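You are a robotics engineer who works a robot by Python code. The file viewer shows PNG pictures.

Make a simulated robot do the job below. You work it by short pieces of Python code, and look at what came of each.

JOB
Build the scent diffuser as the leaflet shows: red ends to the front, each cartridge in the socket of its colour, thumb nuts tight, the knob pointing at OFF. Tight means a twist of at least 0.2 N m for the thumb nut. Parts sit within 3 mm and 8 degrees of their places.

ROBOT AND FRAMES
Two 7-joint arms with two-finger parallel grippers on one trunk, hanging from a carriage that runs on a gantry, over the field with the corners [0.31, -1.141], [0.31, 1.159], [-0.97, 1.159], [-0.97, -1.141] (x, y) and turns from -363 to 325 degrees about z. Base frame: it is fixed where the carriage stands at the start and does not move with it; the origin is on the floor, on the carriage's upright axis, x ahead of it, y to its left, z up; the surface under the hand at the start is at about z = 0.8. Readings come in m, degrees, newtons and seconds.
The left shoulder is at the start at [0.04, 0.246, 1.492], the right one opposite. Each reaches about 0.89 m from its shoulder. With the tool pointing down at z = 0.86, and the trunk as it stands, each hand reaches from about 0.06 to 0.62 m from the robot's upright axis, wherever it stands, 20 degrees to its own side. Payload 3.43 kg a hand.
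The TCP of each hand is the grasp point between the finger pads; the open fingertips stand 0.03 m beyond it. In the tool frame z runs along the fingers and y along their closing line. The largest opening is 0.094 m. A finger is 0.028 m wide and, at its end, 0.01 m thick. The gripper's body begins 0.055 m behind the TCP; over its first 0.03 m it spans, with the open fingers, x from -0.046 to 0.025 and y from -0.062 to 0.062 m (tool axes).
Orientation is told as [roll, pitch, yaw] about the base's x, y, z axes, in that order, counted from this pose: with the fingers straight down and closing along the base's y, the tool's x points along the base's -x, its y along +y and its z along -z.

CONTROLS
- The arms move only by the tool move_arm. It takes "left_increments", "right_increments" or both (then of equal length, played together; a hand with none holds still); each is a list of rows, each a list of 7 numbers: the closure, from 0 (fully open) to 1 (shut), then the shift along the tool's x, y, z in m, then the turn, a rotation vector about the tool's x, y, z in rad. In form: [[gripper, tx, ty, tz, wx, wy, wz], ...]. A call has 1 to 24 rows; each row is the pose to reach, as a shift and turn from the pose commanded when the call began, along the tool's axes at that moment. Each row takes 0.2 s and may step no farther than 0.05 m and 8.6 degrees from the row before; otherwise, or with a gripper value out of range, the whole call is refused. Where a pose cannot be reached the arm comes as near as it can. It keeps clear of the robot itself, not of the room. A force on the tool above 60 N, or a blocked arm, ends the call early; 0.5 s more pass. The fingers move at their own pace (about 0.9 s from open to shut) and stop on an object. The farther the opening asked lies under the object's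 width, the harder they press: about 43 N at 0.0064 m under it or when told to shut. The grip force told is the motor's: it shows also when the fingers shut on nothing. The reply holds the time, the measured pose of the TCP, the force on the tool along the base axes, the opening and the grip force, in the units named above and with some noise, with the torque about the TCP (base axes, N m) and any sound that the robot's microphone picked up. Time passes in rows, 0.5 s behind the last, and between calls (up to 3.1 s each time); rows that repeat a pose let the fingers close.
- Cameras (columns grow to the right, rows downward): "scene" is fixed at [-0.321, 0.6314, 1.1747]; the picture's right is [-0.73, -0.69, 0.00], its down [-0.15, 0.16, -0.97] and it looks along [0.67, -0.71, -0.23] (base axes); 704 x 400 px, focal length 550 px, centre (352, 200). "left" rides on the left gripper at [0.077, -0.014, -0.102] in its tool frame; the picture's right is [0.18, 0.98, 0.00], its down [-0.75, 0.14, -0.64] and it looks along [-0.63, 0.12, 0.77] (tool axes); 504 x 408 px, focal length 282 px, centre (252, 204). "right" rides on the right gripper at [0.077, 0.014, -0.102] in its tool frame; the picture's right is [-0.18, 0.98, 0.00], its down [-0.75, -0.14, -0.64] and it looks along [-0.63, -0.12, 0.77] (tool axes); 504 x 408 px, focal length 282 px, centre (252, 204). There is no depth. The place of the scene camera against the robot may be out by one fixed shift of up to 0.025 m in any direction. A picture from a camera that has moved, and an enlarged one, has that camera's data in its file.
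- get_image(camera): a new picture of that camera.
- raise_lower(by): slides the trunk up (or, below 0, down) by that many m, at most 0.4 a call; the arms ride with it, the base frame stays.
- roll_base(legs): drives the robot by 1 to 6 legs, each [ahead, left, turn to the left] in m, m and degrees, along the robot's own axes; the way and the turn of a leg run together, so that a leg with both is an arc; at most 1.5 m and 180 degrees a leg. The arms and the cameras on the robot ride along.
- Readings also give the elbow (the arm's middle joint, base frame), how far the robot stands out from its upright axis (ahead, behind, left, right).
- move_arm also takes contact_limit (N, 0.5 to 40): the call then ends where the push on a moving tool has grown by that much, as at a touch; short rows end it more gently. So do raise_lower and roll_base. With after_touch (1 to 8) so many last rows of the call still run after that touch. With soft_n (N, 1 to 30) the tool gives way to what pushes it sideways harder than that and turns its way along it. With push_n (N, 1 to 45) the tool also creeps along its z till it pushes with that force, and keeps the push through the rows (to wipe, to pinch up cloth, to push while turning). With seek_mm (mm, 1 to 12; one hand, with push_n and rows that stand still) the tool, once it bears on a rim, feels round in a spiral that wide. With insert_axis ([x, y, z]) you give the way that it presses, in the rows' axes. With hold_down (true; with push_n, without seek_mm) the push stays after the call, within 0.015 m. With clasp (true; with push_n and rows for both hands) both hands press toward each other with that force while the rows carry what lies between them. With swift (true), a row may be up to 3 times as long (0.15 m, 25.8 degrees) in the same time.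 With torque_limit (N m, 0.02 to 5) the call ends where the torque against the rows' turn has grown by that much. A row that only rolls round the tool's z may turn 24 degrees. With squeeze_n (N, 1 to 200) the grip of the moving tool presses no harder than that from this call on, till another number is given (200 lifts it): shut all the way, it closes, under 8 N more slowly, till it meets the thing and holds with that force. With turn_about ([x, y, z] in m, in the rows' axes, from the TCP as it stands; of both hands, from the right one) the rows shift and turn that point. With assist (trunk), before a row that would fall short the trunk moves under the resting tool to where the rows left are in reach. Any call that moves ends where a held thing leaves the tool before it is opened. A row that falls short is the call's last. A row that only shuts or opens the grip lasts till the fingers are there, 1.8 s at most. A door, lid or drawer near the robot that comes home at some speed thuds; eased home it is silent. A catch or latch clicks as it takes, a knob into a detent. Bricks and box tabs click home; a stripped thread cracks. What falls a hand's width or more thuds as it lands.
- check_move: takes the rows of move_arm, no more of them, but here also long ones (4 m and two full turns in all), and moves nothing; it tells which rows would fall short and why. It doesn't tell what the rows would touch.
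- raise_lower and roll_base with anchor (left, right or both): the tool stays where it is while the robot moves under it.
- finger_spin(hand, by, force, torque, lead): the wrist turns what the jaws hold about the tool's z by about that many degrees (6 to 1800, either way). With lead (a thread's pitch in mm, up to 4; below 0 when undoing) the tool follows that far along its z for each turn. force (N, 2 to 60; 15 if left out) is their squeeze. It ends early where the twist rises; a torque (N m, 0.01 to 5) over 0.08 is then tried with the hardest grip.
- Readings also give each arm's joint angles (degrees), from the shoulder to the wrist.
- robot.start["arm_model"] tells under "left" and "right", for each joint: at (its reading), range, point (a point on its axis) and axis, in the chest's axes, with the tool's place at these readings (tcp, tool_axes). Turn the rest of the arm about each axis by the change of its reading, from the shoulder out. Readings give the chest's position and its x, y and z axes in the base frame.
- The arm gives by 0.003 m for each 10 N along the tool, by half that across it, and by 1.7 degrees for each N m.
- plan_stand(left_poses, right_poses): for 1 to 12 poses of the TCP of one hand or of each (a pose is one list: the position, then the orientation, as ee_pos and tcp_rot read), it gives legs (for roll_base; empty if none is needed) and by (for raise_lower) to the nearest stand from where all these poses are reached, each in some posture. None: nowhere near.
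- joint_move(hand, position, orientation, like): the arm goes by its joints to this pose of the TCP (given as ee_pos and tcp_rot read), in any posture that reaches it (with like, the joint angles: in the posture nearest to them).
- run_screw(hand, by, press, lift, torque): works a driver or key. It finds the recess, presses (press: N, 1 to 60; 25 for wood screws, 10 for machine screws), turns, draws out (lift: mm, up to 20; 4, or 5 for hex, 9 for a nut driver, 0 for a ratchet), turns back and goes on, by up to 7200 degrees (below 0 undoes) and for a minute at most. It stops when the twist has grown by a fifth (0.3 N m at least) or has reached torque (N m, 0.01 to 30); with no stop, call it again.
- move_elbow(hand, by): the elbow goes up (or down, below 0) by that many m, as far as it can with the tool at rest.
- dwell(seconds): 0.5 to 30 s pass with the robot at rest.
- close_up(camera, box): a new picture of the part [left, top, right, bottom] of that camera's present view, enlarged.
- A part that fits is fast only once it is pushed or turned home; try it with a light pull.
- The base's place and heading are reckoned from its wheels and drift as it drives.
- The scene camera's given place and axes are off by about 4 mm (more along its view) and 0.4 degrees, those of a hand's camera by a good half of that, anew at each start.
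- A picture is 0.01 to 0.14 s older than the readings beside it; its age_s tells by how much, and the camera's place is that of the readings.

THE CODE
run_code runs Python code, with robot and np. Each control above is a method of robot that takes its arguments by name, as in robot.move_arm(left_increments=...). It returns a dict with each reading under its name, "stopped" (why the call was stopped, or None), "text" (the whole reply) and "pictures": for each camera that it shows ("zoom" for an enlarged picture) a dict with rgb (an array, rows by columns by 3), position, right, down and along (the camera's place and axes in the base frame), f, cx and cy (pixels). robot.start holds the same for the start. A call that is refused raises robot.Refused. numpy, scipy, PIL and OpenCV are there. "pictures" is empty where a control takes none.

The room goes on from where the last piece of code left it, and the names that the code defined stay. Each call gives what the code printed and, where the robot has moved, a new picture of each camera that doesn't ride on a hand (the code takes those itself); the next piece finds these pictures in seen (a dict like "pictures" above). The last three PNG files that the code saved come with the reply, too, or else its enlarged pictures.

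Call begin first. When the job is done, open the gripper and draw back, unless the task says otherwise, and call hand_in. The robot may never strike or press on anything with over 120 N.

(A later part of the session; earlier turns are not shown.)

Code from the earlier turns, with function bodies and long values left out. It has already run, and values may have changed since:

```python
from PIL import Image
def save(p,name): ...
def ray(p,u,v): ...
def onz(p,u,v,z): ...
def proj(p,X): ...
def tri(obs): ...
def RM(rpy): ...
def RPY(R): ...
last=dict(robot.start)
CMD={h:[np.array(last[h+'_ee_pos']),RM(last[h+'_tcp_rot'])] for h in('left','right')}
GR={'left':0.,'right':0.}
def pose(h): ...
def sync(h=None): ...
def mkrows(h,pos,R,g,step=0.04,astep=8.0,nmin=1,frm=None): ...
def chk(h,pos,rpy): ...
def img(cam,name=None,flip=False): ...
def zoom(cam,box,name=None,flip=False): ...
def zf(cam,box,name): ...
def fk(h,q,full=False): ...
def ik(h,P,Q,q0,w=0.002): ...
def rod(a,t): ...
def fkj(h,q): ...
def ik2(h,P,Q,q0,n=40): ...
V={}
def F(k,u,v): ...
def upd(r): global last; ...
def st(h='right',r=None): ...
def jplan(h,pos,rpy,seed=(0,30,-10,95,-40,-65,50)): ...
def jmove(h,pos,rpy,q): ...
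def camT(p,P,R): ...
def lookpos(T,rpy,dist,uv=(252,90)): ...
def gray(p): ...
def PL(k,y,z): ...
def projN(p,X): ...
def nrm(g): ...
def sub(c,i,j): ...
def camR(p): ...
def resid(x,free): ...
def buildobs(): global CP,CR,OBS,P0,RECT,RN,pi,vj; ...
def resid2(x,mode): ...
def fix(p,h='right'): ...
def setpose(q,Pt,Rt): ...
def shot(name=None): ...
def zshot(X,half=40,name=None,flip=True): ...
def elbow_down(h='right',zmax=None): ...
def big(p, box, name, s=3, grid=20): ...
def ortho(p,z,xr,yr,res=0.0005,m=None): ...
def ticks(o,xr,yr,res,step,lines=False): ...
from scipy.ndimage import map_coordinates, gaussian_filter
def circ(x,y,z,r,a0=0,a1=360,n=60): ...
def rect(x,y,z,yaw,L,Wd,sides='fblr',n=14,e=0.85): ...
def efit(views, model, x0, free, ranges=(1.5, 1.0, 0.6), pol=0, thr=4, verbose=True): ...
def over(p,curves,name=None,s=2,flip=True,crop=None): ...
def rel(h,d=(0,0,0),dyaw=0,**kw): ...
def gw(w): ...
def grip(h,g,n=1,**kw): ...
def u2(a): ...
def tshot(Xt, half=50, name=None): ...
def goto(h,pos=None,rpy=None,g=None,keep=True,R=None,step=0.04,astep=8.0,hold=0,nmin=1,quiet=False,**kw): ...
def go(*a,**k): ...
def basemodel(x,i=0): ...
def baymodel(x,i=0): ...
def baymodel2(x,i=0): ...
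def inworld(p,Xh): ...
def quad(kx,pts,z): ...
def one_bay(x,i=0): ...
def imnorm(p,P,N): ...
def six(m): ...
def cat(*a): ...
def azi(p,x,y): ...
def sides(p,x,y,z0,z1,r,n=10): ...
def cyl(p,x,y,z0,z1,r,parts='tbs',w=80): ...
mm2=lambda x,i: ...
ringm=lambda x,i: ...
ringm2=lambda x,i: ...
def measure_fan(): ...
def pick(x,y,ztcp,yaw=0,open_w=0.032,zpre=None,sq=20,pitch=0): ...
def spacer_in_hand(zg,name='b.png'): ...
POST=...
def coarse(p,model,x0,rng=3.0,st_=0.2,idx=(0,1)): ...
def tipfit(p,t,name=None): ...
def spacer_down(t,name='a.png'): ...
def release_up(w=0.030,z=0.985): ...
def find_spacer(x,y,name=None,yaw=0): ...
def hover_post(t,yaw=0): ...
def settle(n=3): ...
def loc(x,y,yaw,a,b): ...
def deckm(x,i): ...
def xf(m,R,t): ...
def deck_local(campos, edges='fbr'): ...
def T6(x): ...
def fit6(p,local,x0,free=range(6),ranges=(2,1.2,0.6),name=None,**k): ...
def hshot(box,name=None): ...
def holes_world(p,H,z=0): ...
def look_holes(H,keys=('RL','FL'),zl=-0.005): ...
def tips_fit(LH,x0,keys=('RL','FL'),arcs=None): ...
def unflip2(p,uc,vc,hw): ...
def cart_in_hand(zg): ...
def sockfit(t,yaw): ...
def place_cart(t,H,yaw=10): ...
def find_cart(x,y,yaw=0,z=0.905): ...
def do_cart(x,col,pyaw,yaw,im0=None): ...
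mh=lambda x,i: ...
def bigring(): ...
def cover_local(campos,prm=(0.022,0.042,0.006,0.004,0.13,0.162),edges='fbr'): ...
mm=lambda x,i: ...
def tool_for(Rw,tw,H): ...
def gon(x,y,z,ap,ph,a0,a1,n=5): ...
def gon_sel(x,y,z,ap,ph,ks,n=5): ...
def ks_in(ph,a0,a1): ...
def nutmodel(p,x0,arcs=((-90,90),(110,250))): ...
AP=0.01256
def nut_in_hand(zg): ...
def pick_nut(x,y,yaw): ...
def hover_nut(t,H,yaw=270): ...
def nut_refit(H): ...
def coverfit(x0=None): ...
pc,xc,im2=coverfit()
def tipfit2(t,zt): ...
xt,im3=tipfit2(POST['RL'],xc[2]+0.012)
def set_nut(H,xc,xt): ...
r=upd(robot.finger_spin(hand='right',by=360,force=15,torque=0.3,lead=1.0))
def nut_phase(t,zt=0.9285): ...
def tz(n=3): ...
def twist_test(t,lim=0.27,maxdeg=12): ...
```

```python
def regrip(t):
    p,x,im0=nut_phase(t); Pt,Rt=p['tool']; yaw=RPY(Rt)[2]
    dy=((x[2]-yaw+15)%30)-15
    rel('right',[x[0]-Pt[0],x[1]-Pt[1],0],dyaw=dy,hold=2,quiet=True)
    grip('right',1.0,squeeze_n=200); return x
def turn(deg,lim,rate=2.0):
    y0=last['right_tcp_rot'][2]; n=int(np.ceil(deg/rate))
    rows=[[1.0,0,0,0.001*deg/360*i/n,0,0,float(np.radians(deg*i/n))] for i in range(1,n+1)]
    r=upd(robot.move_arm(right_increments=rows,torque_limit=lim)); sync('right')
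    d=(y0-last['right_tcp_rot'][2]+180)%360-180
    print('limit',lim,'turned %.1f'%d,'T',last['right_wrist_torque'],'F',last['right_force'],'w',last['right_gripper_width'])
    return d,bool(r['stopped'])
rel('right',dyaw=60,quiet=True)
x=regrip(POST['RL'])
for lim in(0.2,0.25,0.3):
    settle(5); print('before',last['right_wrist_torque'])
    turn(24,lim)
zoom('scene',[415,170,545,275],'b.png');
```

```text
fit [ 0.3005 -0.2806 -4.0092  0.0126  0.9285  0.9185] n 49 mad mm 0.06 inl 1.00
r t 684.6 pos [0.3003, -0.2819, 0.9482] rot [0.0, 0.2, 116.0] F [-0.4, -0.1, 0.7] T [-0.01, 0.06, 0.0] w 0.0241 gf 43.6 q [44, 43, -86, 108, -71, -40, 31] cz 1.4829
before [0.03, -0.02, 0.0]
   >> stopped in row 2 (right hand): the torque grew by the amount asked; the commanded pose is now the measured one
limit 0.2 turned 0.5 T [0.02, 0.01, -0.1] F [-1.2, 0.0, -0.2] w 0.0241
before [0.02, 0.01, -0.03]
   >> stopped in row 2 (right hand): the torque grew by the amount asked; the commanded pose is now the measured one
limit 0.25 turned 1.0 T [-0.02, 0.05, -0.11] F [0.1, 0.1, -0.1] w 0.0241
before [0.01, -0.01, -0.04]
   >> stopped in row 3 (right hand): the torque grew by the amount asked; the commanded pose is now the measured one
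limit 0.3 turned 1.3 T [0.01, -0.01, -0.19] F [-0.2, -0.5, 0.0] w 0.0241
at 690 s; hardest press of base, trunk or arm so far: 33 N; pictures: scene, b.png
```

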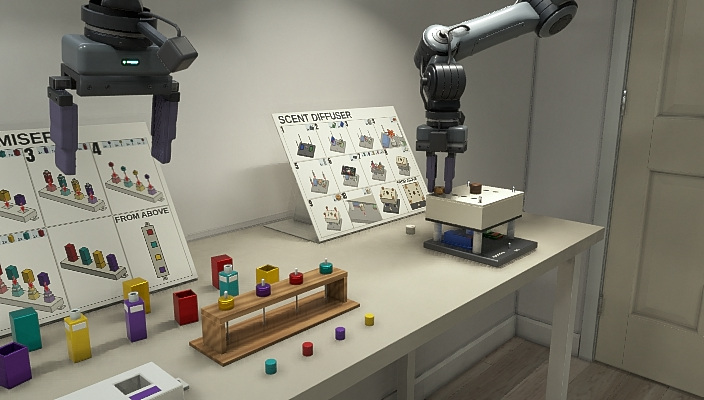

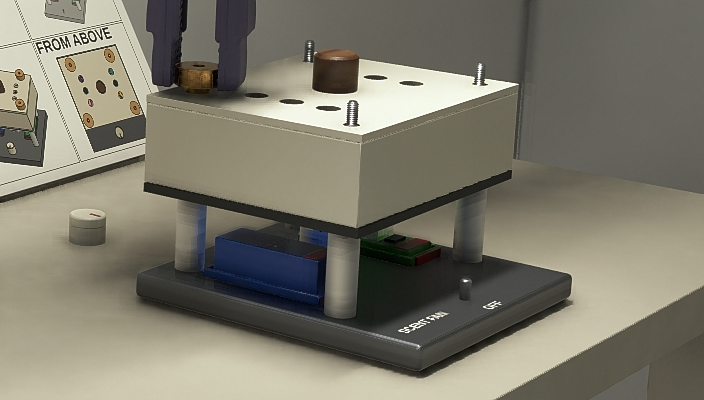

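```python
settle(8); print('before',last['right_wrist_torque'])
turn(4,0.6,rate=1.0)
for i in range(4): upd(robot.dwell(seconds=0.5)); print(last['right_wrist_torque'],last['right_tcp_rot'])
zoom('scene',[415,170,545,275],'b.png');
```

```text
before [-0.02, 0.01, -0.03]
limit 0.6 turned 3.2 T [0.02, 0.03, 0.38] F [0.0, 0.0, -0.7] w 0.0241
[-0.04, 0.03, 0.17] [0.0, 0.1, 110.5]
[-0.01, 0.01, 0.11] [0.0, 0.1, 110.4]
[-0.03, -0.04, 0.12] [0.0, 0.1, 110.4]
[0.04, 0.04, 0.1] [0.0, 0.1, 110.4]
at 696 s; hardest press of base, trunk or arm so far: 33 N; pictures: scene, b.png
```

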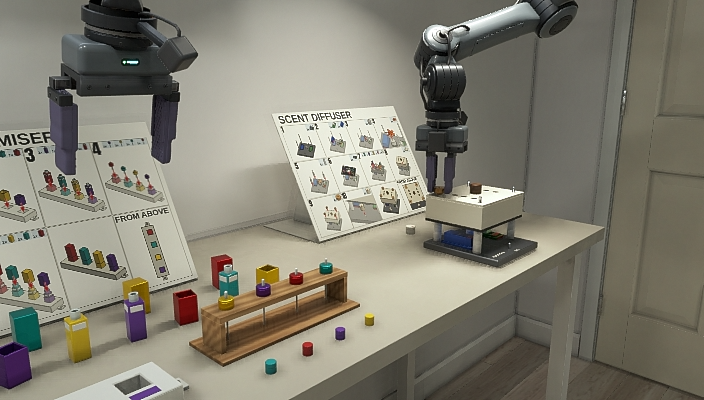

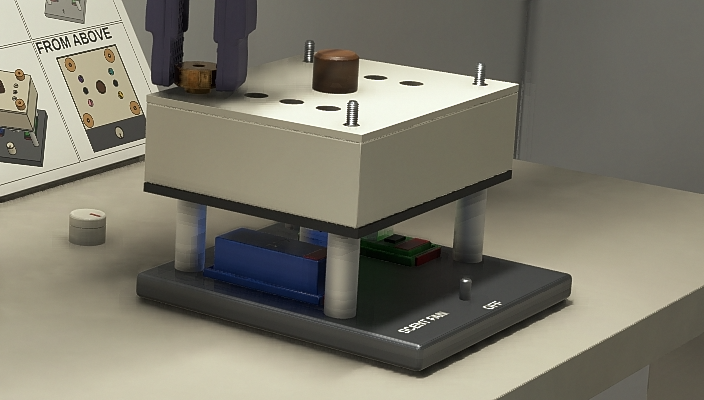

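```python
def leave_nut():
    grip('right',gw(0.039),squeeze_n=200)
    rel('right',[0,0,0.015],step=0.008,quiet=True)
    P=CMD['right'][0]; go([P[0],P[1],1.0],step=0.025,quiet=True)
def fetch_nut(x,y,yaw0=10):
    P=CMD['right'][0]; y0=RPY(CMD['right'][1])[2]%360
    if y0>330: y0-=360
    Q=np.array([x-0.015,y,0.99]); go((P+Q)/2,[0,0,(y0+yaw0)/2],quiet=True)
    go(Q,[0,0,yaw0],g=gw(0.05),quiet=True)
    go([Q[0],Q[1],0.875],[0,0,yaw0],step=0.025,hold=3,quiet=True); sync('right')
    p=zshot([x,y,0.806],60)
    mm=lambda x,i: cyl(p,x[0],x[1],0.8022,0.8122,0.0127,'tb')
    c=coarse(p,mm,[x,y],8,0.4)
    p,xx,im=nut_phase(c,0.8122)
    yaw=yaw0+((xx[2]-yaw0+15)%30)-15
    H,im1=pick_nut(xx[0],xx[1],yaw)
    xn,im1=nut_refit(H)
    return np.array([xn[0],xn[1],xn[2]-0.0122]),im,im1
leave_nut()
HN,im0,im1=fetch_nut(0.438,-0.536,15)
hover_nut(POST['FR'],HN,240)
pc,xc,im2=coverfit()
xt,im3=tipfit2(POST['FR'],xc[2]+0.012)
Image.fromarray(np.vstack([np.hstack([im0,im1]),np.hstack([im2,im3])])).save('a.png')
```

```text
r t 696.6 pos [0.3003, -0.2819, 0.9482] rot [0.0, 0.1, 110.4] F [0.2, -0.4, -0.6] T [0.04, 0.03, 0.02] w 0.0385 gf 0.0 q [43, 43, -85, 108, -71, -40, 37] cz 1.4829
fit [ 0.4362 -0.5381 37.2471  0.0126  0.8122  0.8022] n 45 mad mm 0.04 inl 1.00
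fit [ 0.4363 -0.5391  7.24    0.0126  0.8122  0.8022] n 40 mad mm 0.04 inl 1.00
to nut [  0.6986  -0.1171 -25.6117]
r t 707.2 pos [0.4376, -0.5385, 0.8333] rot [-0.1, 0.2, 7.2] F [0.2, -0.5, -0.5] T [0.0, -0.01, -0.01] w 0.0242 gf 16.6 q [45, 44, -88, 52, -48, -7, 87] cz 1.4828
fit [-0.0018  0.0012 -0.0211 -1.1054] n 16 mad mm 0.12 inl 0.88
fit [-0.0007  0.0016 -0.0224  9.1724] n 11 mad mm 0.07 inl 0.82
   >> stopped in row 1 (right hand): the held thing left the tool; the commanded pose is now the measured one
  !! stopped/off: e=0.1465 ea=0.1
r t 709.8 pos [0.437, -0.5386, 0.8535] rot [-0.1, 0.2, 7.1] F [0.3, 0.0, 1.3] T [0.01, 0.02, 0.03] w 0.0 gf 33.6 q [46, 47, -86, 57, -50, -9, 89] cz 1.4828
Traceback (most recent call last):
  File "code127", line 22, in <module>
    hover_nut(POST['FR'],HN,240)
    ~~~~~~~~~^^^^^^^^^^^^^^^^^^^
  File "code117", line 25, in hover_nut
    P=CMD['right'][0]; go([P[0],P[1],1.0],step=0.03,quiet=True)
                       ~~^^^^^^^^^^^^^^^^^^^^^^^^^^^^^^^^^^^^^^
  File "code50", line 24, in go
    if r.get('bad'): raise RuntimeError('move ended early')
                     ^^^^^^^^^^^^^^^^^^^^^^^^^^^^^^^^^^^^^^
RuntimeError: move ended early
at 710 s; hardest press of base, trunk or arm so far: 33 N; pictures: scene, 786_zoom.png, 790_zoom.png, 791_zoom.png
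```

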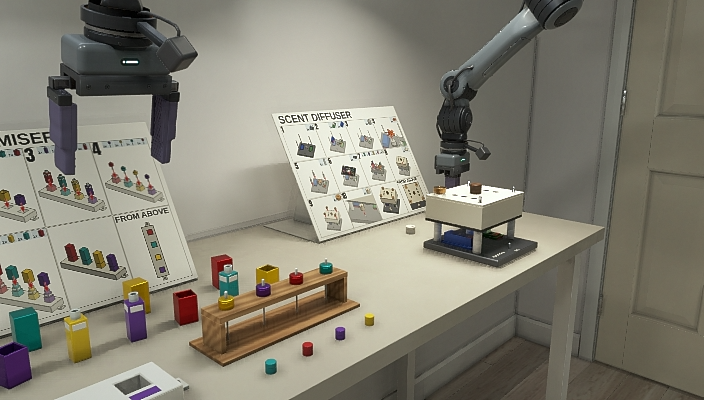

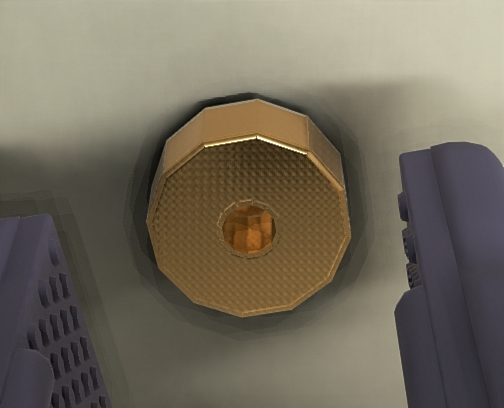

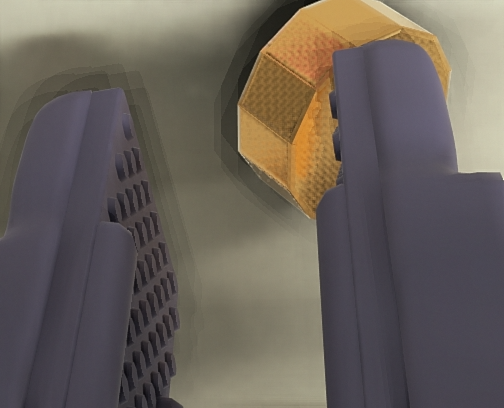

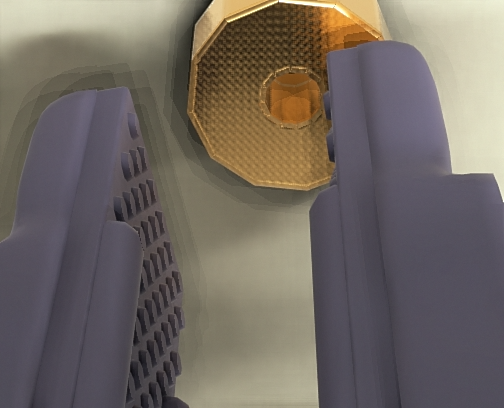

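```python
go([0.43,-0.535,0.885],g=gw(0.06),step=0.015,hold=3,squeeze_n=200)
V['t']=shot('a.png')
p=zshot([0.43,-0.525,0.806],70,'b.png')
```

```text
r t 711.1 pos [0.4293, -0.5362, 0.8847] rot [-0.3, 0.1, 7.1] F [-0.3, 0.1, 0.3] T [-0.02, 0.03, 0.01] w 0.0599 gf 0.0 q [47, 52, -84, 67, -53, -12, 92] cz 1.4828
at 711 s; hardest press of base, trunk or arm so far: 33 N; pictures: scene, a.png, b.png
```

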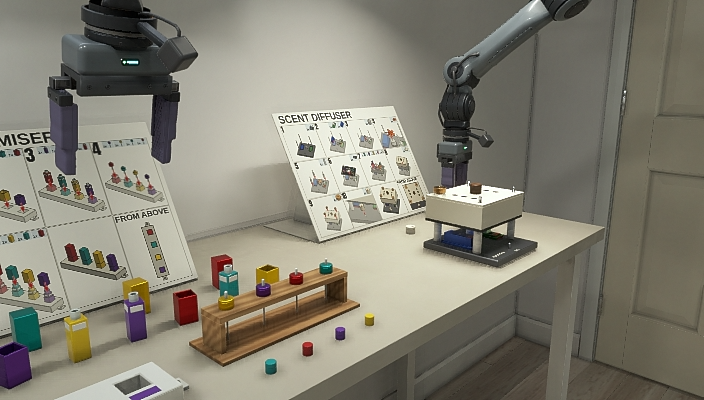

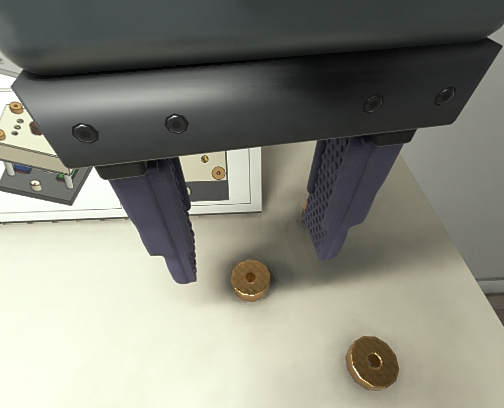

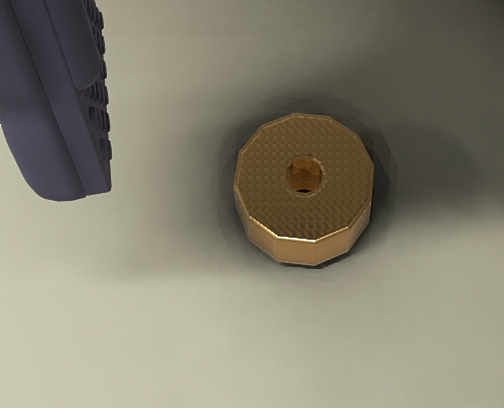

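```python
def pick_nut(x,y,yaw):
    go([x,y,0.86],[0,0,yaw],g=gw(0.037),step=0.02,hold=3,quiet=True); sync('right')
    p=zshot([x,y,0.806],55); x0=[x,y,yaw,AP,0.8122,0.8022]; mm=nutmodel(p,x0,((-60,60),(120,240)))
    xx=coarse(p,mm,x0,4); xx=efit([p],mm,xx,[0,1,2],ranges=(0.8,0.5),thr=2)
    Pt=p['tool'][0]; d=np.array([xx[0],xx[1],0.8335])-Pt; print('to nut',d*1e3)
    r=rel('right',d,step=0.005,contact_limit=4,hold=1,quiet=True)
    grip('right',1.0,squeeze_n=200); grip('right',1.0,n=3); zg=pose('right')[0][2]
    r=rel('right',[0,0,0.006],step=0.003,hold=3); assert not r.get('bad')
    r=rel('right',[0,0,0.014],step=0.007,hold=2); assert not r.get('bad') and last['right_gripper_width']>0.02
    return nut_in_hand(zg)
c=onz(p,503-304,407-176,0.8122); print(c)
p,xx,im0=nut_phase(c[:2],0.8122)
yaw=10+((xx[2]-10+15)%30)-15
H,im1=pick_nut(xx[0],xx[1],yaw)
xn,im1=nut_refit(H); HN=np.array([xn[0],xn[1],xn[2]-0.0122])
Image.fromarray(np.hstack([im0,im1])).save('a.png')
```

```text
[ 0.4321 -0.5343  0.8122]
fit [ 0.4323 -0.5342 20.3775  0.0126  0.8122  0.8022] n 45 mad mm 0.02 inl 1.00
fit [ 0.4325 -0.534  20.3737  0.0126  0.8122  0.8022] n 40 mad mm 0.02 inl 0.95
to nut [  0.4024   0.2206 -26.3168]
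r t 714.7 pos [0.4331, -0.5331, 0.8347] rot [-0.1, 0.2, 20.4] F [-0.7, 0.6, 0.3] T [0.01, 0.01, -0.02] w 0.0237 gf 43.9 q [45, 44, -88, 54, -47, -8, 76] cz 1.4828
r t 715.3 pos [0.433, -0.5332, 0.8347] rot [-0.1, 0.2, 20.4] F [1.1, 0.1, 0.6] T [0.01, 0.01, 0.02] w 0.0237 gf 42.7 q [45, 44, -88, 54, -47, -8, 76] cz 1.4828
r t 716.4 pos [0.4347, -0.5342, 0.8403] rot [-0.1, 0.2, 20.4] F [-0.4, -0.5, -0.3] T [0.02, 0.02, 0.02] w 0.0237 gf 42.7 q [46, 45, -88, 56, -48, -8, 76] cz 1.4828
r t 717.4 pos [0.4329, -0.535, 0.8551] rot [-0.1, 0.2, 20.4] F [-0.2, 0.4, 0.1] T [-0.02, -0.03, 0.0] w 0.0237 gf 42.9 q [46, 48, -87, 59, -49, -10, 77] cz 1.4828
fit [-0.     -0.0005 -0.0225  0.147 ] n 57 mad mm 0.13 inl 0.82
fit [-0.0006 -0.0004 -0.0214  0.2011] n 34 mad mm 0.02 inl 0.91
at 717 s; hardest press of base, trunk or arm so far: 33 N; pictures: scene, a.png
```

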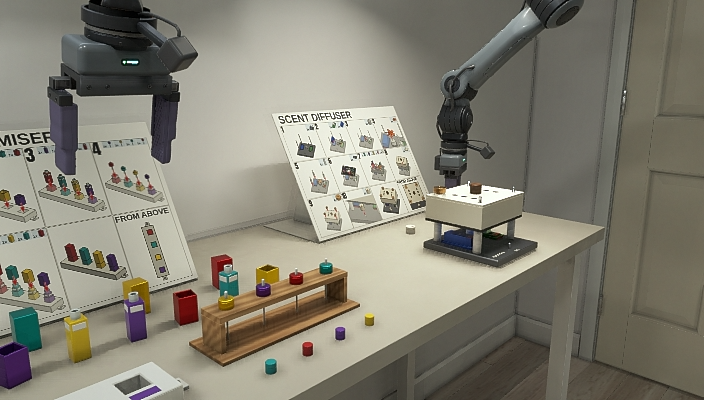

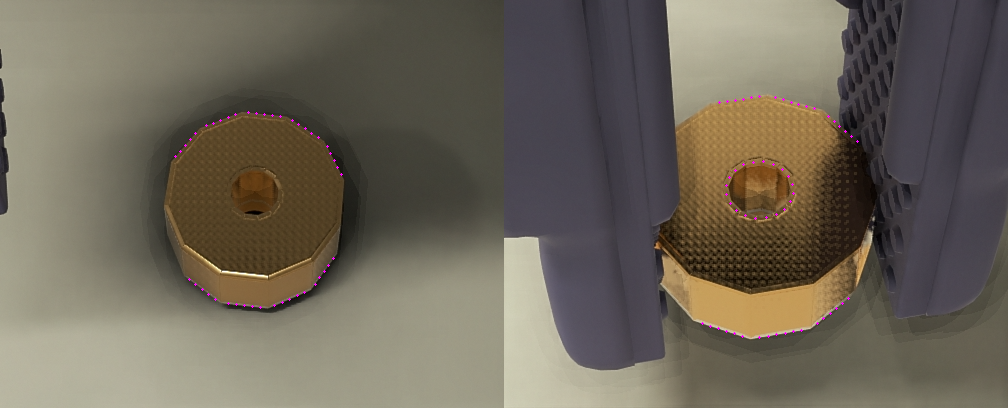

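```python
hover_nut(POST['FR'],HN,240)
pc,xc,im2=coverfit()
xt,im3=tipfit2(POST['FR'],xc[2]+0.012)
xn,im1=nut_refit(HN); HN=np.array([xn[0],xn[1],xn[2]-0.0122])
Image.fromarray(np.hstack([im1,im2,im3])).save('a.png')
```

```text
r t 726.2 pos [0.2002, -0.4026, 0.9941] rot [0.3, -0.4, -119.8] F [-0.2, -0.3, -1.0] T [0.01, 0.02, -0.03] w 0.0237 gf 42.8 q [54, 72, -107, 131, -53, -40, -103] cz 1.482
fit [ 0.2499 -0.3349  0.9147  0.      0.     -0.3956] n 119 mad mm 0.04 inl 0.98
fit [ 0.2002 -0.401 ] n 47 mad mm 0.04 inl 1.00
fit [-0.0008 -0.0003 -0.0224 -0.1031] n 34 mad mm 0.01 inl 1.00
at 726 s; hardest press of base, trunk or arm so far: 33 N; pictures: scene, a.png
```

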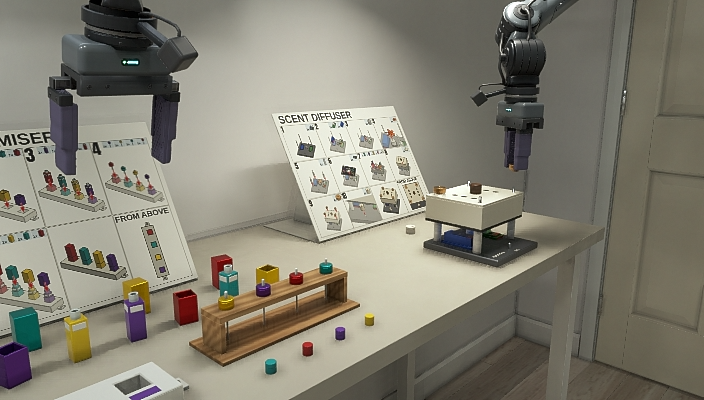

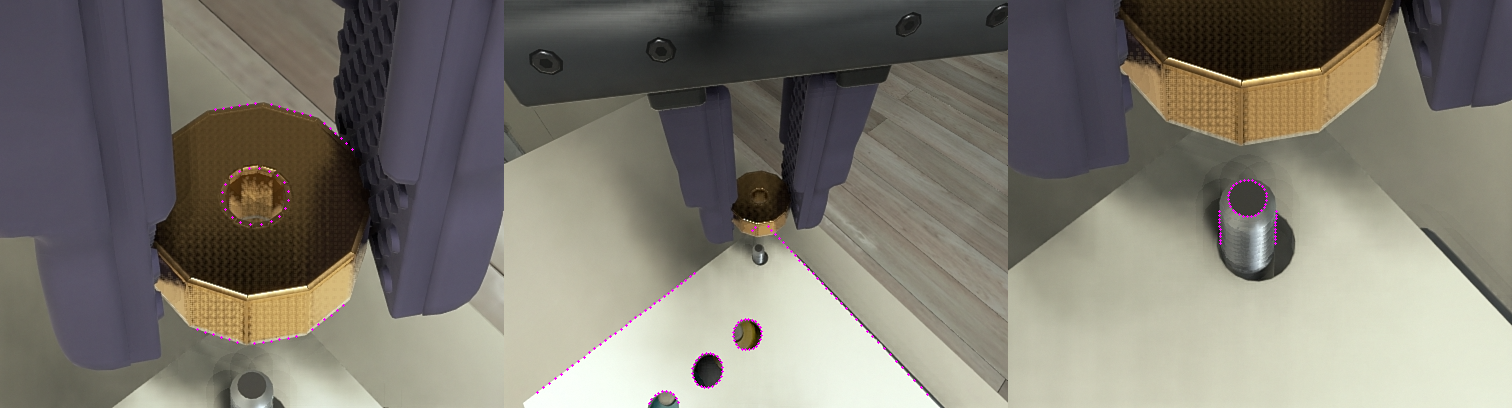

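```python
def nut_quick(H):
    _,p=tshot([0.0,0,-0.025],55); zt=H[2]+0.0122
    mm=lambda x,i: cat(gon_sel(x[0],x[1],x[2],AP,x[3],[0,-1,-2],6),gon_sel(x[0],x[1],x[2]-0.010,AP,x[3],[5,6,7],6))
    x=coarse(p,mm,[H[0],H[1],zt,0],1.6,0.2,idx=(2,1)); x=efit([p],mm,x,[0,1,2,3],ranges=(0.7,0.5,0.4),thr=2)
    return np.array([x[0],x[1],x[2]-0.0122])
def set_nut(H,pc,xc,xt):
    R,t=T6(xc); tl=R.T@(np.array([xt[0],xt[1],xc[2]+0.012])-t); print('tip on cover',tl)
    p,x=pc,xc
    for gap in(0.005,0.003):
        R,t=T6(x); d=R@tl+t-inworld(p,H); print('offset mm',d*1e3)
        assert np.hypot(*d[:2])<0.006
        if gap<0.004 and np.hypot(*d[:2])<0.0004: break
        r=rel('right',[d[0],d[1],d[2]+gap],step=0.008,hold=2,quiet=True); assert not r.get('bad')
        p,x,im=coverfit(x)
        H2=nut_quick(H)
        if np.linalg.norm(H2-H)<0.0015: H=H2
    R,t=T6(x); d=R@tl+t-inworld(p,H); print('offset mm',d*1e3)
    r=rel('right',[d[0]*.5,d[1]*.5,d[2]-0.0105],step=0.001,contact_limit=3)
    p,x,im=coverfit(x); H=nut_quick(H); R,t=T6(x); d=R@tl+t-inworld(p,H); print('after touch: tip - nut bottom, mm',d*1e3)
    return d,H
d,HN=set_nut(HN,pc,xc,xt)
_,p=tshot([0.0,0,-0.03],60,'a.png')
zoom('scene',[490,170,540,205],'c.png');
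```

```text
tip on cover [-0.0492 -0.0664  0.012 ]
offset mm [  1.3937   0.9407 -32.4281]
fit [ 0.2497 -0.3347  0.9156  0.      0.     -0.561 ] n 113 mad mm 0.03 inl 0.98
fit [-0.0008 -0.0003 -0.0224 -0.0123] n 34 mad mm 0.01 inl 1.00
offset mm [-0.9408  0.35   -5.1535]
fit [ 0.2502 -0.3343  0.9153  0.      0.     -0.5207] n 113 mad mm 0.03 inl 0.98
fit [-0.0008 -0.0003 -0.0224 -0.0093] n 34 mad mm 0.01 inl 1.00
offset mm [ 0.6995  0.5726 -2.9193]
   >> stopped in row 14 (right hand): the force on the tool changed by as much as was asked; the commanded pose now lies on the row's line, as far along as the tool got
  !! stopped/off: e=0.0027 ea=0.4
r t 731.5 pos [0.1997, -0.4024, 0.9533] rot [0.3, -0.3, -119.9] F [1.1, -1.9, 0.7] T [0.0, 0.01, -0.01] w 0.0237 gf 43.0 q [50, 68, -108, 124, -45, -40, -110] cz 1.482
fit [ 0.2499 -0.3346  0.9151  0.      0.     -0.5586] n 109 mad mm 0.03 inl 0.98
fit [-0.0008 -0.0003 -0.0225  0.2464] n 35 mad mm 0.01 inl 1.00
after touch: tip - nut bottom, mm [0.6675 0.872  9.1982]
at 732 s; hardest press of base, trunk or arm so far: 33 N; pictures: scene, a.png, c.png
```

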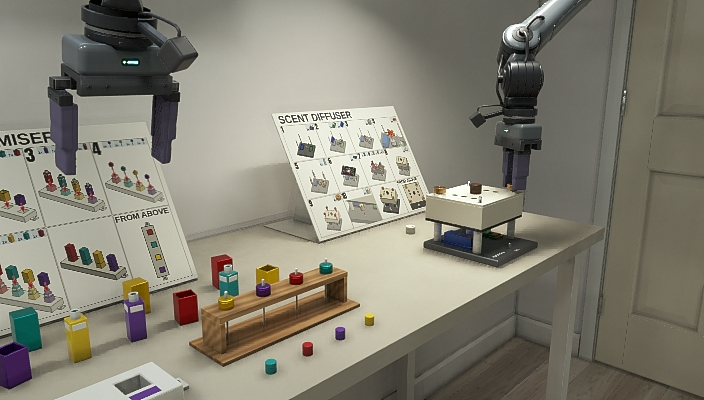

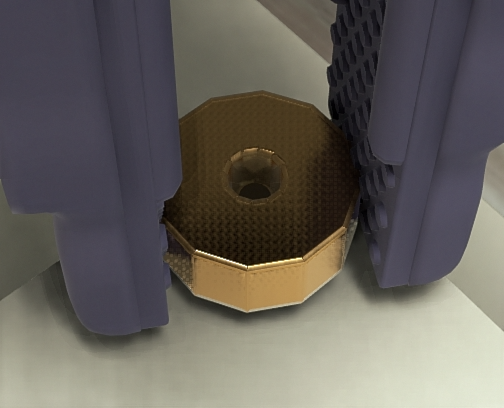

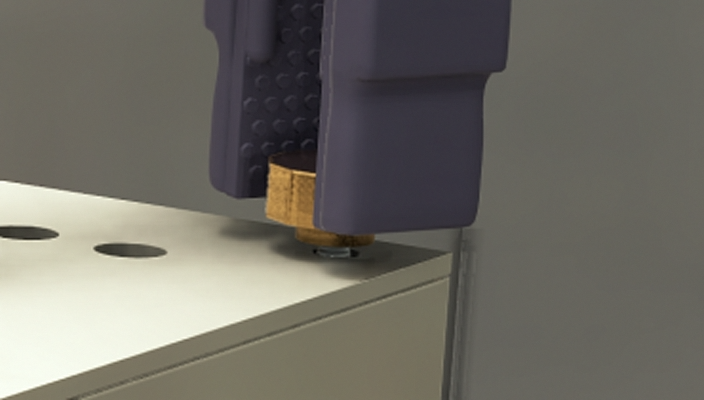

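```python
def run_down():
    tot=0
    for i in range(4):
        r=upd(robot.finger_spin(hand='right',by=1080 if tot<1000 else 540,force=15,torque=0.3,lead=1.0)); sync('right'); st(); tot+=r.get('fingers rolled',0)
        if r['stopped'] or 'stopped' in r['text']: break
    GR['right']=gw(0.038); print('rolled',tot,'|',r['stopped']); return r
r=run_down()
zoom('scene',[490,170,540,205],'c.png');
zoom('scene',[415,170,545,275],'b.png');
```

```text
>> fingers rolled: 1080.0 / strokes: 8
r t 801.0 pos [0.2003, -0.4011, 0.9489] rot [0.0, 0.8, 59.4] F [-0.4, 0.8, -0.1] T [-0.03, -0.02, -0.04] w 0.0381 gf 0.1 q [0, 64, -48, 122, -60, -46, 61] cz 1.482
   >> fingers rolled: 540.0 / strokes: 5
r t 843.6 pos [0.1987, -0.402, 0.9503] rot [0.2, 1.4, 59.5] F [-0.3, -0.1, 0.0] T [-0.01, -0.02, 0.02] w 0.0385 gf 0.1 q [-2, 63, -45, 122, -63, -47, 61] cz 1.482
   >> fingers rolled: 265.0 / strokes: 5 / stopped: the twist at the wrist rose to the torque asked for
r t 881.7 pos [0.1998, -0.4017, 0.9503] rot [-0.7, 0.5, -25.0] F [0.0, 0.1, -0.4] T [0.02, 0.01, 0.0] w 0.0387 gf 0.1 q [-12, 59, -32, 121, -67, -49, 142] cz 1.482
rolled 1885.0 | the twist at the wrist rose to the torque asked for
at 882 s; hardest press of base, trunk or arm so far: 33 N; pictures: scene, c.png, b.png
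```

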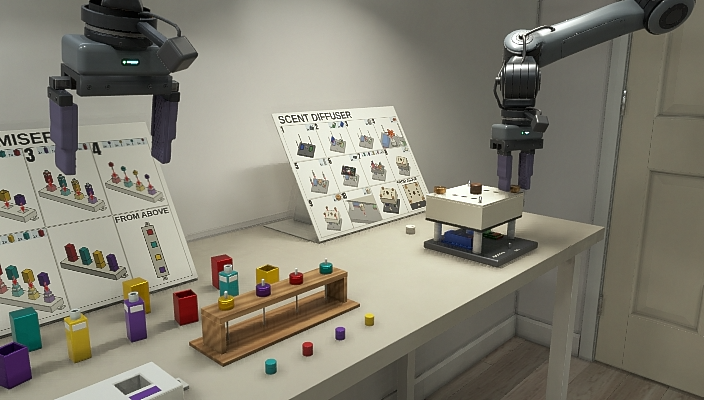

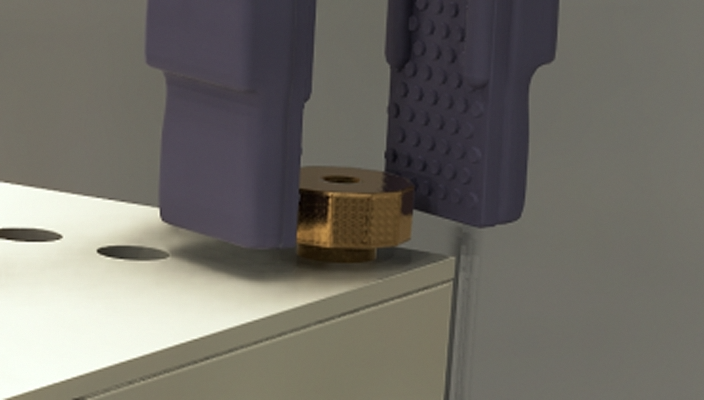

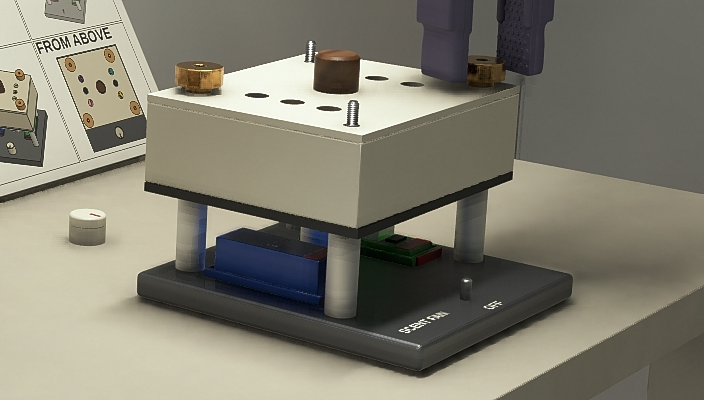

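```python
def check_tight(t,yaw=40,want=0.30,maxn=8):
    go([t[0],t[1],0.9490],[0,0,yaw],g=gw(0.039),hold=2,quiet=True,astep=8)
    regrip(t); settle(4)
    for i in range(maxn):
        d,stp=turn(4,0.55,rate=1.0); T=last['right_wrist_torque'][2]
        if stp or T>=want: break
    return T
T=check_tight(POST['FR'])
zoom('scene',[415,170,545,275],'b.png');
```

```text
fit [ 0.1992 -0.403   7.6704  0.0126  0.9285  0.9185] n 45 mad mm 0.08 inl 1.00
r t 885.5 pos [0.199, -0.4018, 0.949] rot [0.2, 0.2, 37.7] F [-1.0, 0.9, 0.1] T [0.08, 0.04, -0.01] w 0.0239 gf 43.2 q [-6, 63, -41, 122, -61, -47, 80] cz 1.482
limit 0.55 turned 3.2 T [-0.02, -0.03, 0.36] F [0.1, 0.0, 0.2] w 0.0239
at 888 s; hardest press of base, trunk or arm so far: 33 N; pictures: scene, b.png
```

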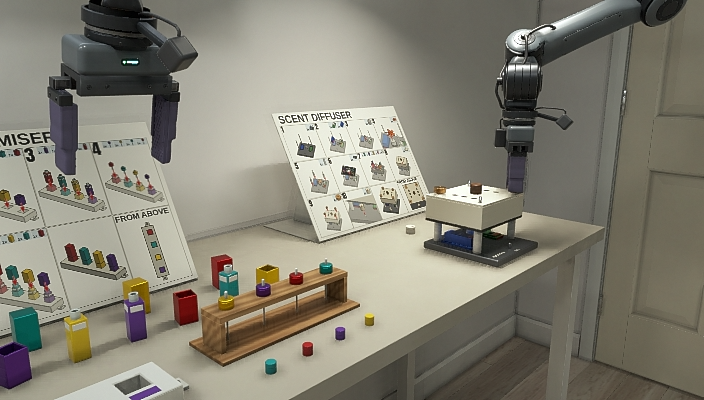

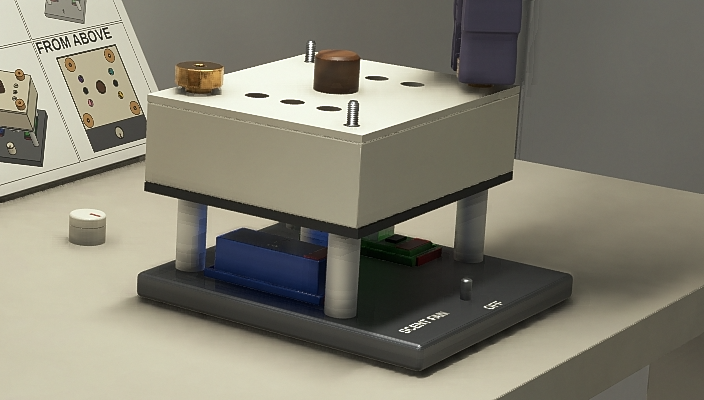

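```python
leave_nut()
HN,im0,im1=fetch_nut(0.3823,-0.598,15)
hover_nut(POST['RR'],HN,250)
pc,xc,im2=coverfit()
xt,im3=tipfit2(POST['RR'],xc[2]+0.012)
xn,im1=nut_refit(HN); HN=np.array([xn[0],xn[1],xn[2]-0.0122])
Image.fromarray(np.hstack([im1,im2,im3])).save('a.png')
```

```text
r t 888.5 pos [0.1995, -0.4042, 0.9492] rot [0.0, 0.2, 33.5] F [-0.2, 0.9, -0.2] T [0.0, 0.01, -0.02] w 0.0387 gf 0.2 q [-7, 63, -40, 122, -61, -47, 84] cz 1.482
fit [ 0.3798 -0.5981 23.3834  0.0126  0.8122  0.8022] n 45 mad mm 0.03 inl 1.00
fit [ 0.3802 -0.5977 23.1434  0.0126  0.8122  0.8022] n 40 mad mm 0.04 inl 0.82
to nut [ -0.1099  -0.975  -27.4279]
r t 897.9 pos [0.3793, -0.5975, 0.833] rot [-0.3, -0.3, 23.1] F [-0.4, -0.1, -0.6] T [-0.01, -0.02, -0.02] w 0.024 gf 43.0 q [19, 48, -42, 55, -53, -23, 46] cz 1.482
r t 898.6 pos [0.3793, -0.5975, 0.833] rot [-0.3, -0.3, 23.1] F [-1.1, 0.1, -0.7] T [0.03, 0.01, 0.02] w 0.024 gf 42.7 q [19, 48, -42, 55, -53, -23, 46] cz 1.482
r t 899.7 pos [0.3795, -0.5987, 0.8384] rot [-0.3, -0.3, 23.1] F [0.5, 0.1, 0.0] T [0.01, -0.01, 0.04] w 0.024 gf 43.0 q [19, 49, -41, 57, -54, -23, 48] cz 1.482
r t 900.6 pos [0.3794, -0.5975, 0.8529] rot [-0.3, -0.3, 23.1] F [0.3, 0.4, -0.6] T [-0.03, 0.04, 0.01] w 0.024 gf 42.9 q [18, 51, -40, 60, -56, -24, 50] cz 1.482
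fit [ 0.001  -0.0006 -0.0208  0.5791] n 59 mad mm 0.11 inl 0.86
fit [ 0.0005 -0.0003 -0.02    0.6377] n 36 mad mm 0.01 inl 1.00
r t 909.7 pos [0.3018, -0.3892, 0.9919] rot [-0.2, -0.2, -110.2] F [-0.2, -0.3, -0.8] T [-0.02, 0.02, -0.02] w 0.024 gf 43.2 q [33, 61, -67, 116, -74, -35, -115] cz 1.4824
fit [ 0.2496 -0.3353  0.9141  0.      0.     -0.667 ] n 150 mad mm 0.08 inl 1.00
fit [ 0.2997 -0.3909] n 50 mad mm 0.02 inl 1.00
fit [ 0.0005 -0.0003 -0.02    0.6691] n 35 mad mm 0.01 inl 1.00
at 910 s; hardest press of base, trunk or arm so far: 33 N; pictures: scene, a.png
```

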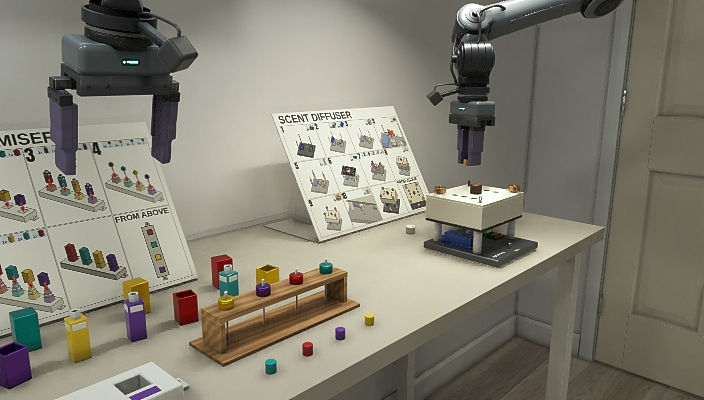

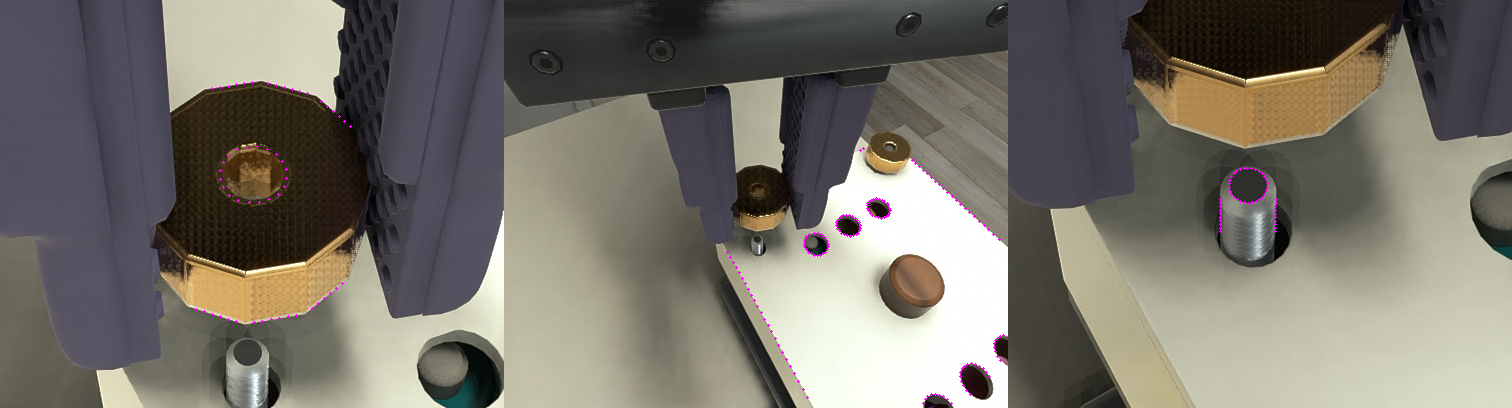

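```python
d,HN=set_nut(HN,pc,xc,xt)
assert 0.007<d[2]<0.0105
r=run_down()
T=check_tight(POST['RR'])
zoom('scene',[415,170,545,275],'b.png');
```

```text
tip on cover [ 0.0508 -0.055   0.012 ]
offset mm [ -0.2008  -1.4885 -33.9031]
fit [ 0.25   -0.3353  0.914   0.      0.     -0.5725] n 113 mad mm 0.07 inl 0.99
fit [ 0.0005 -0.0004 -0.0199  0.5392] n 36 mad mm 0.01 inl 0.92
offset mm [ 0.9171  0.7264 -5.2246]
fit [ 0.2495 -0.3345  0.915   0.      0.     -0.5704] n 110 mad mm 0.07 inl 0.99
fit [ 0.0005 -0.0004 -0.0199  0.4948] n 35 mad mm 0.01 inl 0.97
offset mm [-0.3916 -0.0202 -3.0293]
   >> stopped in row 7 (right hand): the force on the tool changed by as much as was asked; the commanded pose now lies on the row's line, as far along as the tool got
  !! stopped/off: e=0.0102 ea=0.3
r t 913.8 pos [0.3015, -0.3906, 0.9589] rot [-0.2, 0.0, -109.8] F [-1.2, -0.6, -0.7] T [-0.03, 0.04, 0.03] w 0.024 gf 42.9 q [30, 59, -68, 111, -68, -36, -122] cz 1.4824
fit [ 0.2488 -0.3353  0.9149  0.      0.     -0.5744] n 102 mad mm 0.07 inl 1.00
fit [ 0.0005 -0.0004 -0.0199  0.4119] n 32 mad mm 0.01 inl 0.97
after touch: tip - nut bottom, mm [-0.3963 -0.3062  0.1975]
Traceback (most recent call last):
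  File "code135", line 3, in <module>
    assert 0.007<d[2]<0.0105
           ^^^^^^^^^^^^^^^^^
AssertionError
at 914 s; hardest press of base, trunk or arm so far: 33 N; pictures: scene, 873_zoom.png, 875_zoom.png, 876_zoom.png
```

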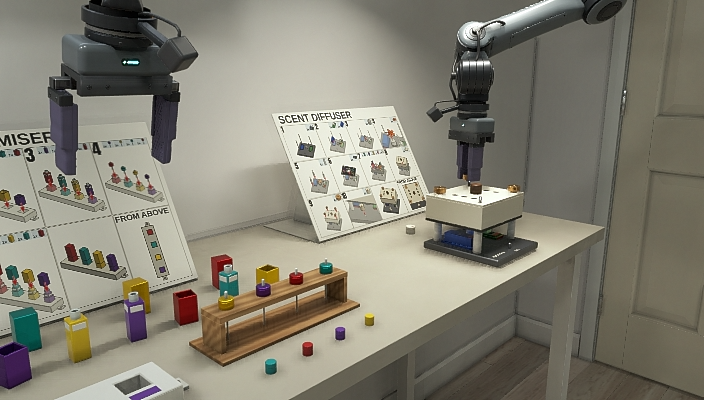

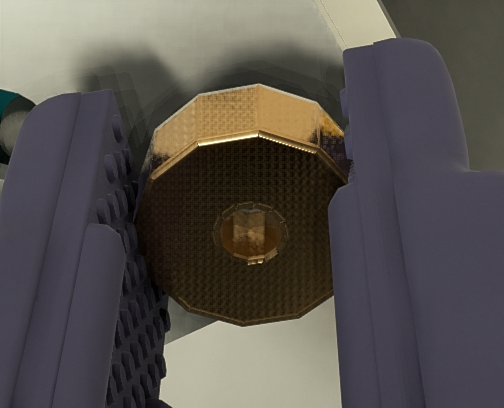

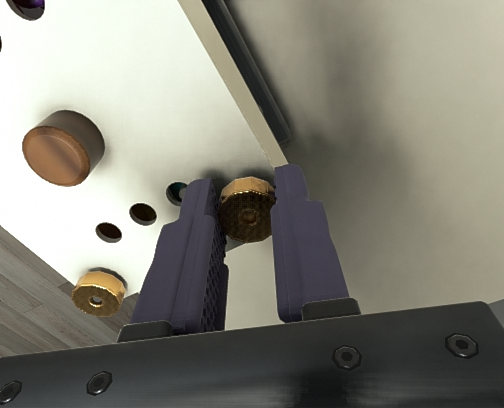

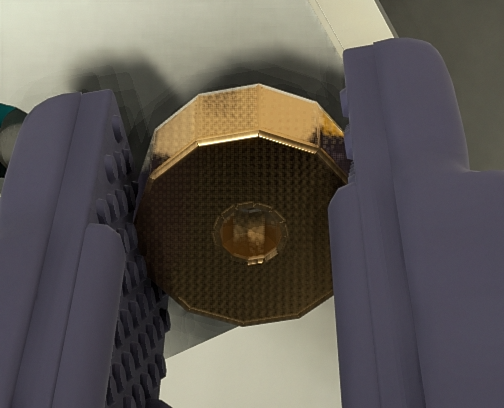

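```python
def nut_more(H,xc,xt,dxy,dz=-0.011):
    R,t=T6(xc); tl=R.T@(np.array([xt[0],xt[1],xc[2]+0.012])-t)
    rel('right',[dxy[0],dxy[1],0],hold=1)
    r=rel('right',[0,0,dz],step=0.001,contact_limit=4)
    p,x,im=coverfit(xc); H=nut_quick(H); R,t=T6(x); d=R@tl+t-inworld(p,H); print('after touch: tip - nut bottom, mm',d*1e3)
    return d,H
d,HN=nut_more(HN,xc,xt,[-0.0005,-0.0004])
zoom('scene',[450,165,500,200],'c.png');
```

```text
r t 914.3 pos [0.3016, -0.3906, 0.959] rot [-0.2, 0.0, -109.8] F [-1.5, -0.7, 0.9] T [0.01, 0.04, -0.01] w 0.024 gf 42.7 q [30, 59, -68, 111, -68, -36, -122] cz 1.4824
   >> stopped in row 9 (right hand): the force on the tool changed by as much as was asked; the commanded pose now lies on the row's line, as far along as the tool got
  !! stopped/off: e=0.0032 ea=0.1
r t 916.7 pos [0.2998, -0.3913, 0.9509] rot [-0.1, 0.0, -109.8] F [-0.8, -0.1, 0.0] T [-0.01, 0.02, 0.0] w 0.024 gf 42.9 q [30, 59, -69, 110, -66, -36, -123] cz 1.4824
fit [ 0.249  -0.335   0.9149  0.      0.     -0.5416] n 99 mad mm 0.08 inl 0.99
fit [ 0.0021 -0.0007 -0.0234 -0.177 ] n 34 mad mm 0.02 inl 1.00
after touch: tip - nut bottom, mm [ 1.2376  1.9538 11.7134]
at 917 s; hardest press of base, trunk or arm so far: 33 N; pictures: scene, c.png
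```

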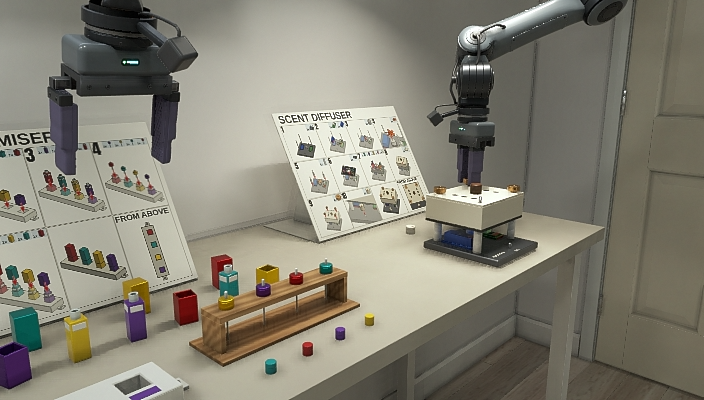

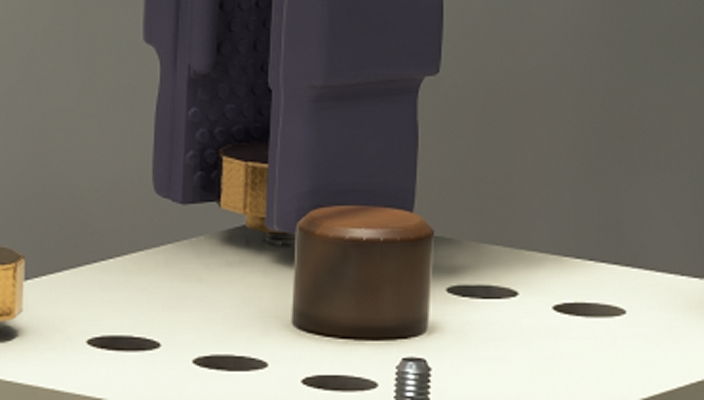

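```python
r=run_down()
T=check_tight(POST['RR'])
zoom('scene',[415,170,545,275],'b.png');
```

```text
>> fingers rolled: 1080.0 / strokes: 7
r t 977.7 pos [0.2996, -0.3917, 0.947] rot [0.4, -0.5, 69.2] F [0.1, -0.6, -0.6] T [-0.01, -0.01, 0.02] w 0.0381 gf 0.1 q [14, 54, -47, 108, -73, -42, 52] cz 1.4824
   >> fingers rolled: 233.0 / strokes: 5 / stopped: the twist at the wrist rose to the torque asked for
r t 1017.8 pos [0.2994, -0.3916, 0.9467] rot [0.1, 0.3, 5.2] F [-0.5, -0.2, -0.2] T [0.0, -0.02, -0.03] w 0.0385 gf 0.2 q [8, 50, -38, 108, -77, -45, 114] cz 1.4824
rolled 1313.0 | the twist at the wrist rose to the torque asked for
fit [ 0.2987 -0.3921  9.9115  0.0126  0.9285  0.9185] n 45 mad mm 0.06 inl 1.00
r t 1021.0 pos [0.3003, -0.3915, 0.9487] rot [0.4, -0.3, 39.9] F [0.2, 1.5, 1.3] T [0.07, 0.03, 0.05] w 0.0234 gf 42.9 q [16, 55, -50, 109, -72, -41, 82] cz 1.4825
limit 0.55 turned 2.9 T [-0.01, -0.05, 0.35] F [-0.6, 0.4, 3.7] w 0.0234
at 1023 s; hardest press of base, trunk or arm so far: 33 N; pictures: scene, b.png
```

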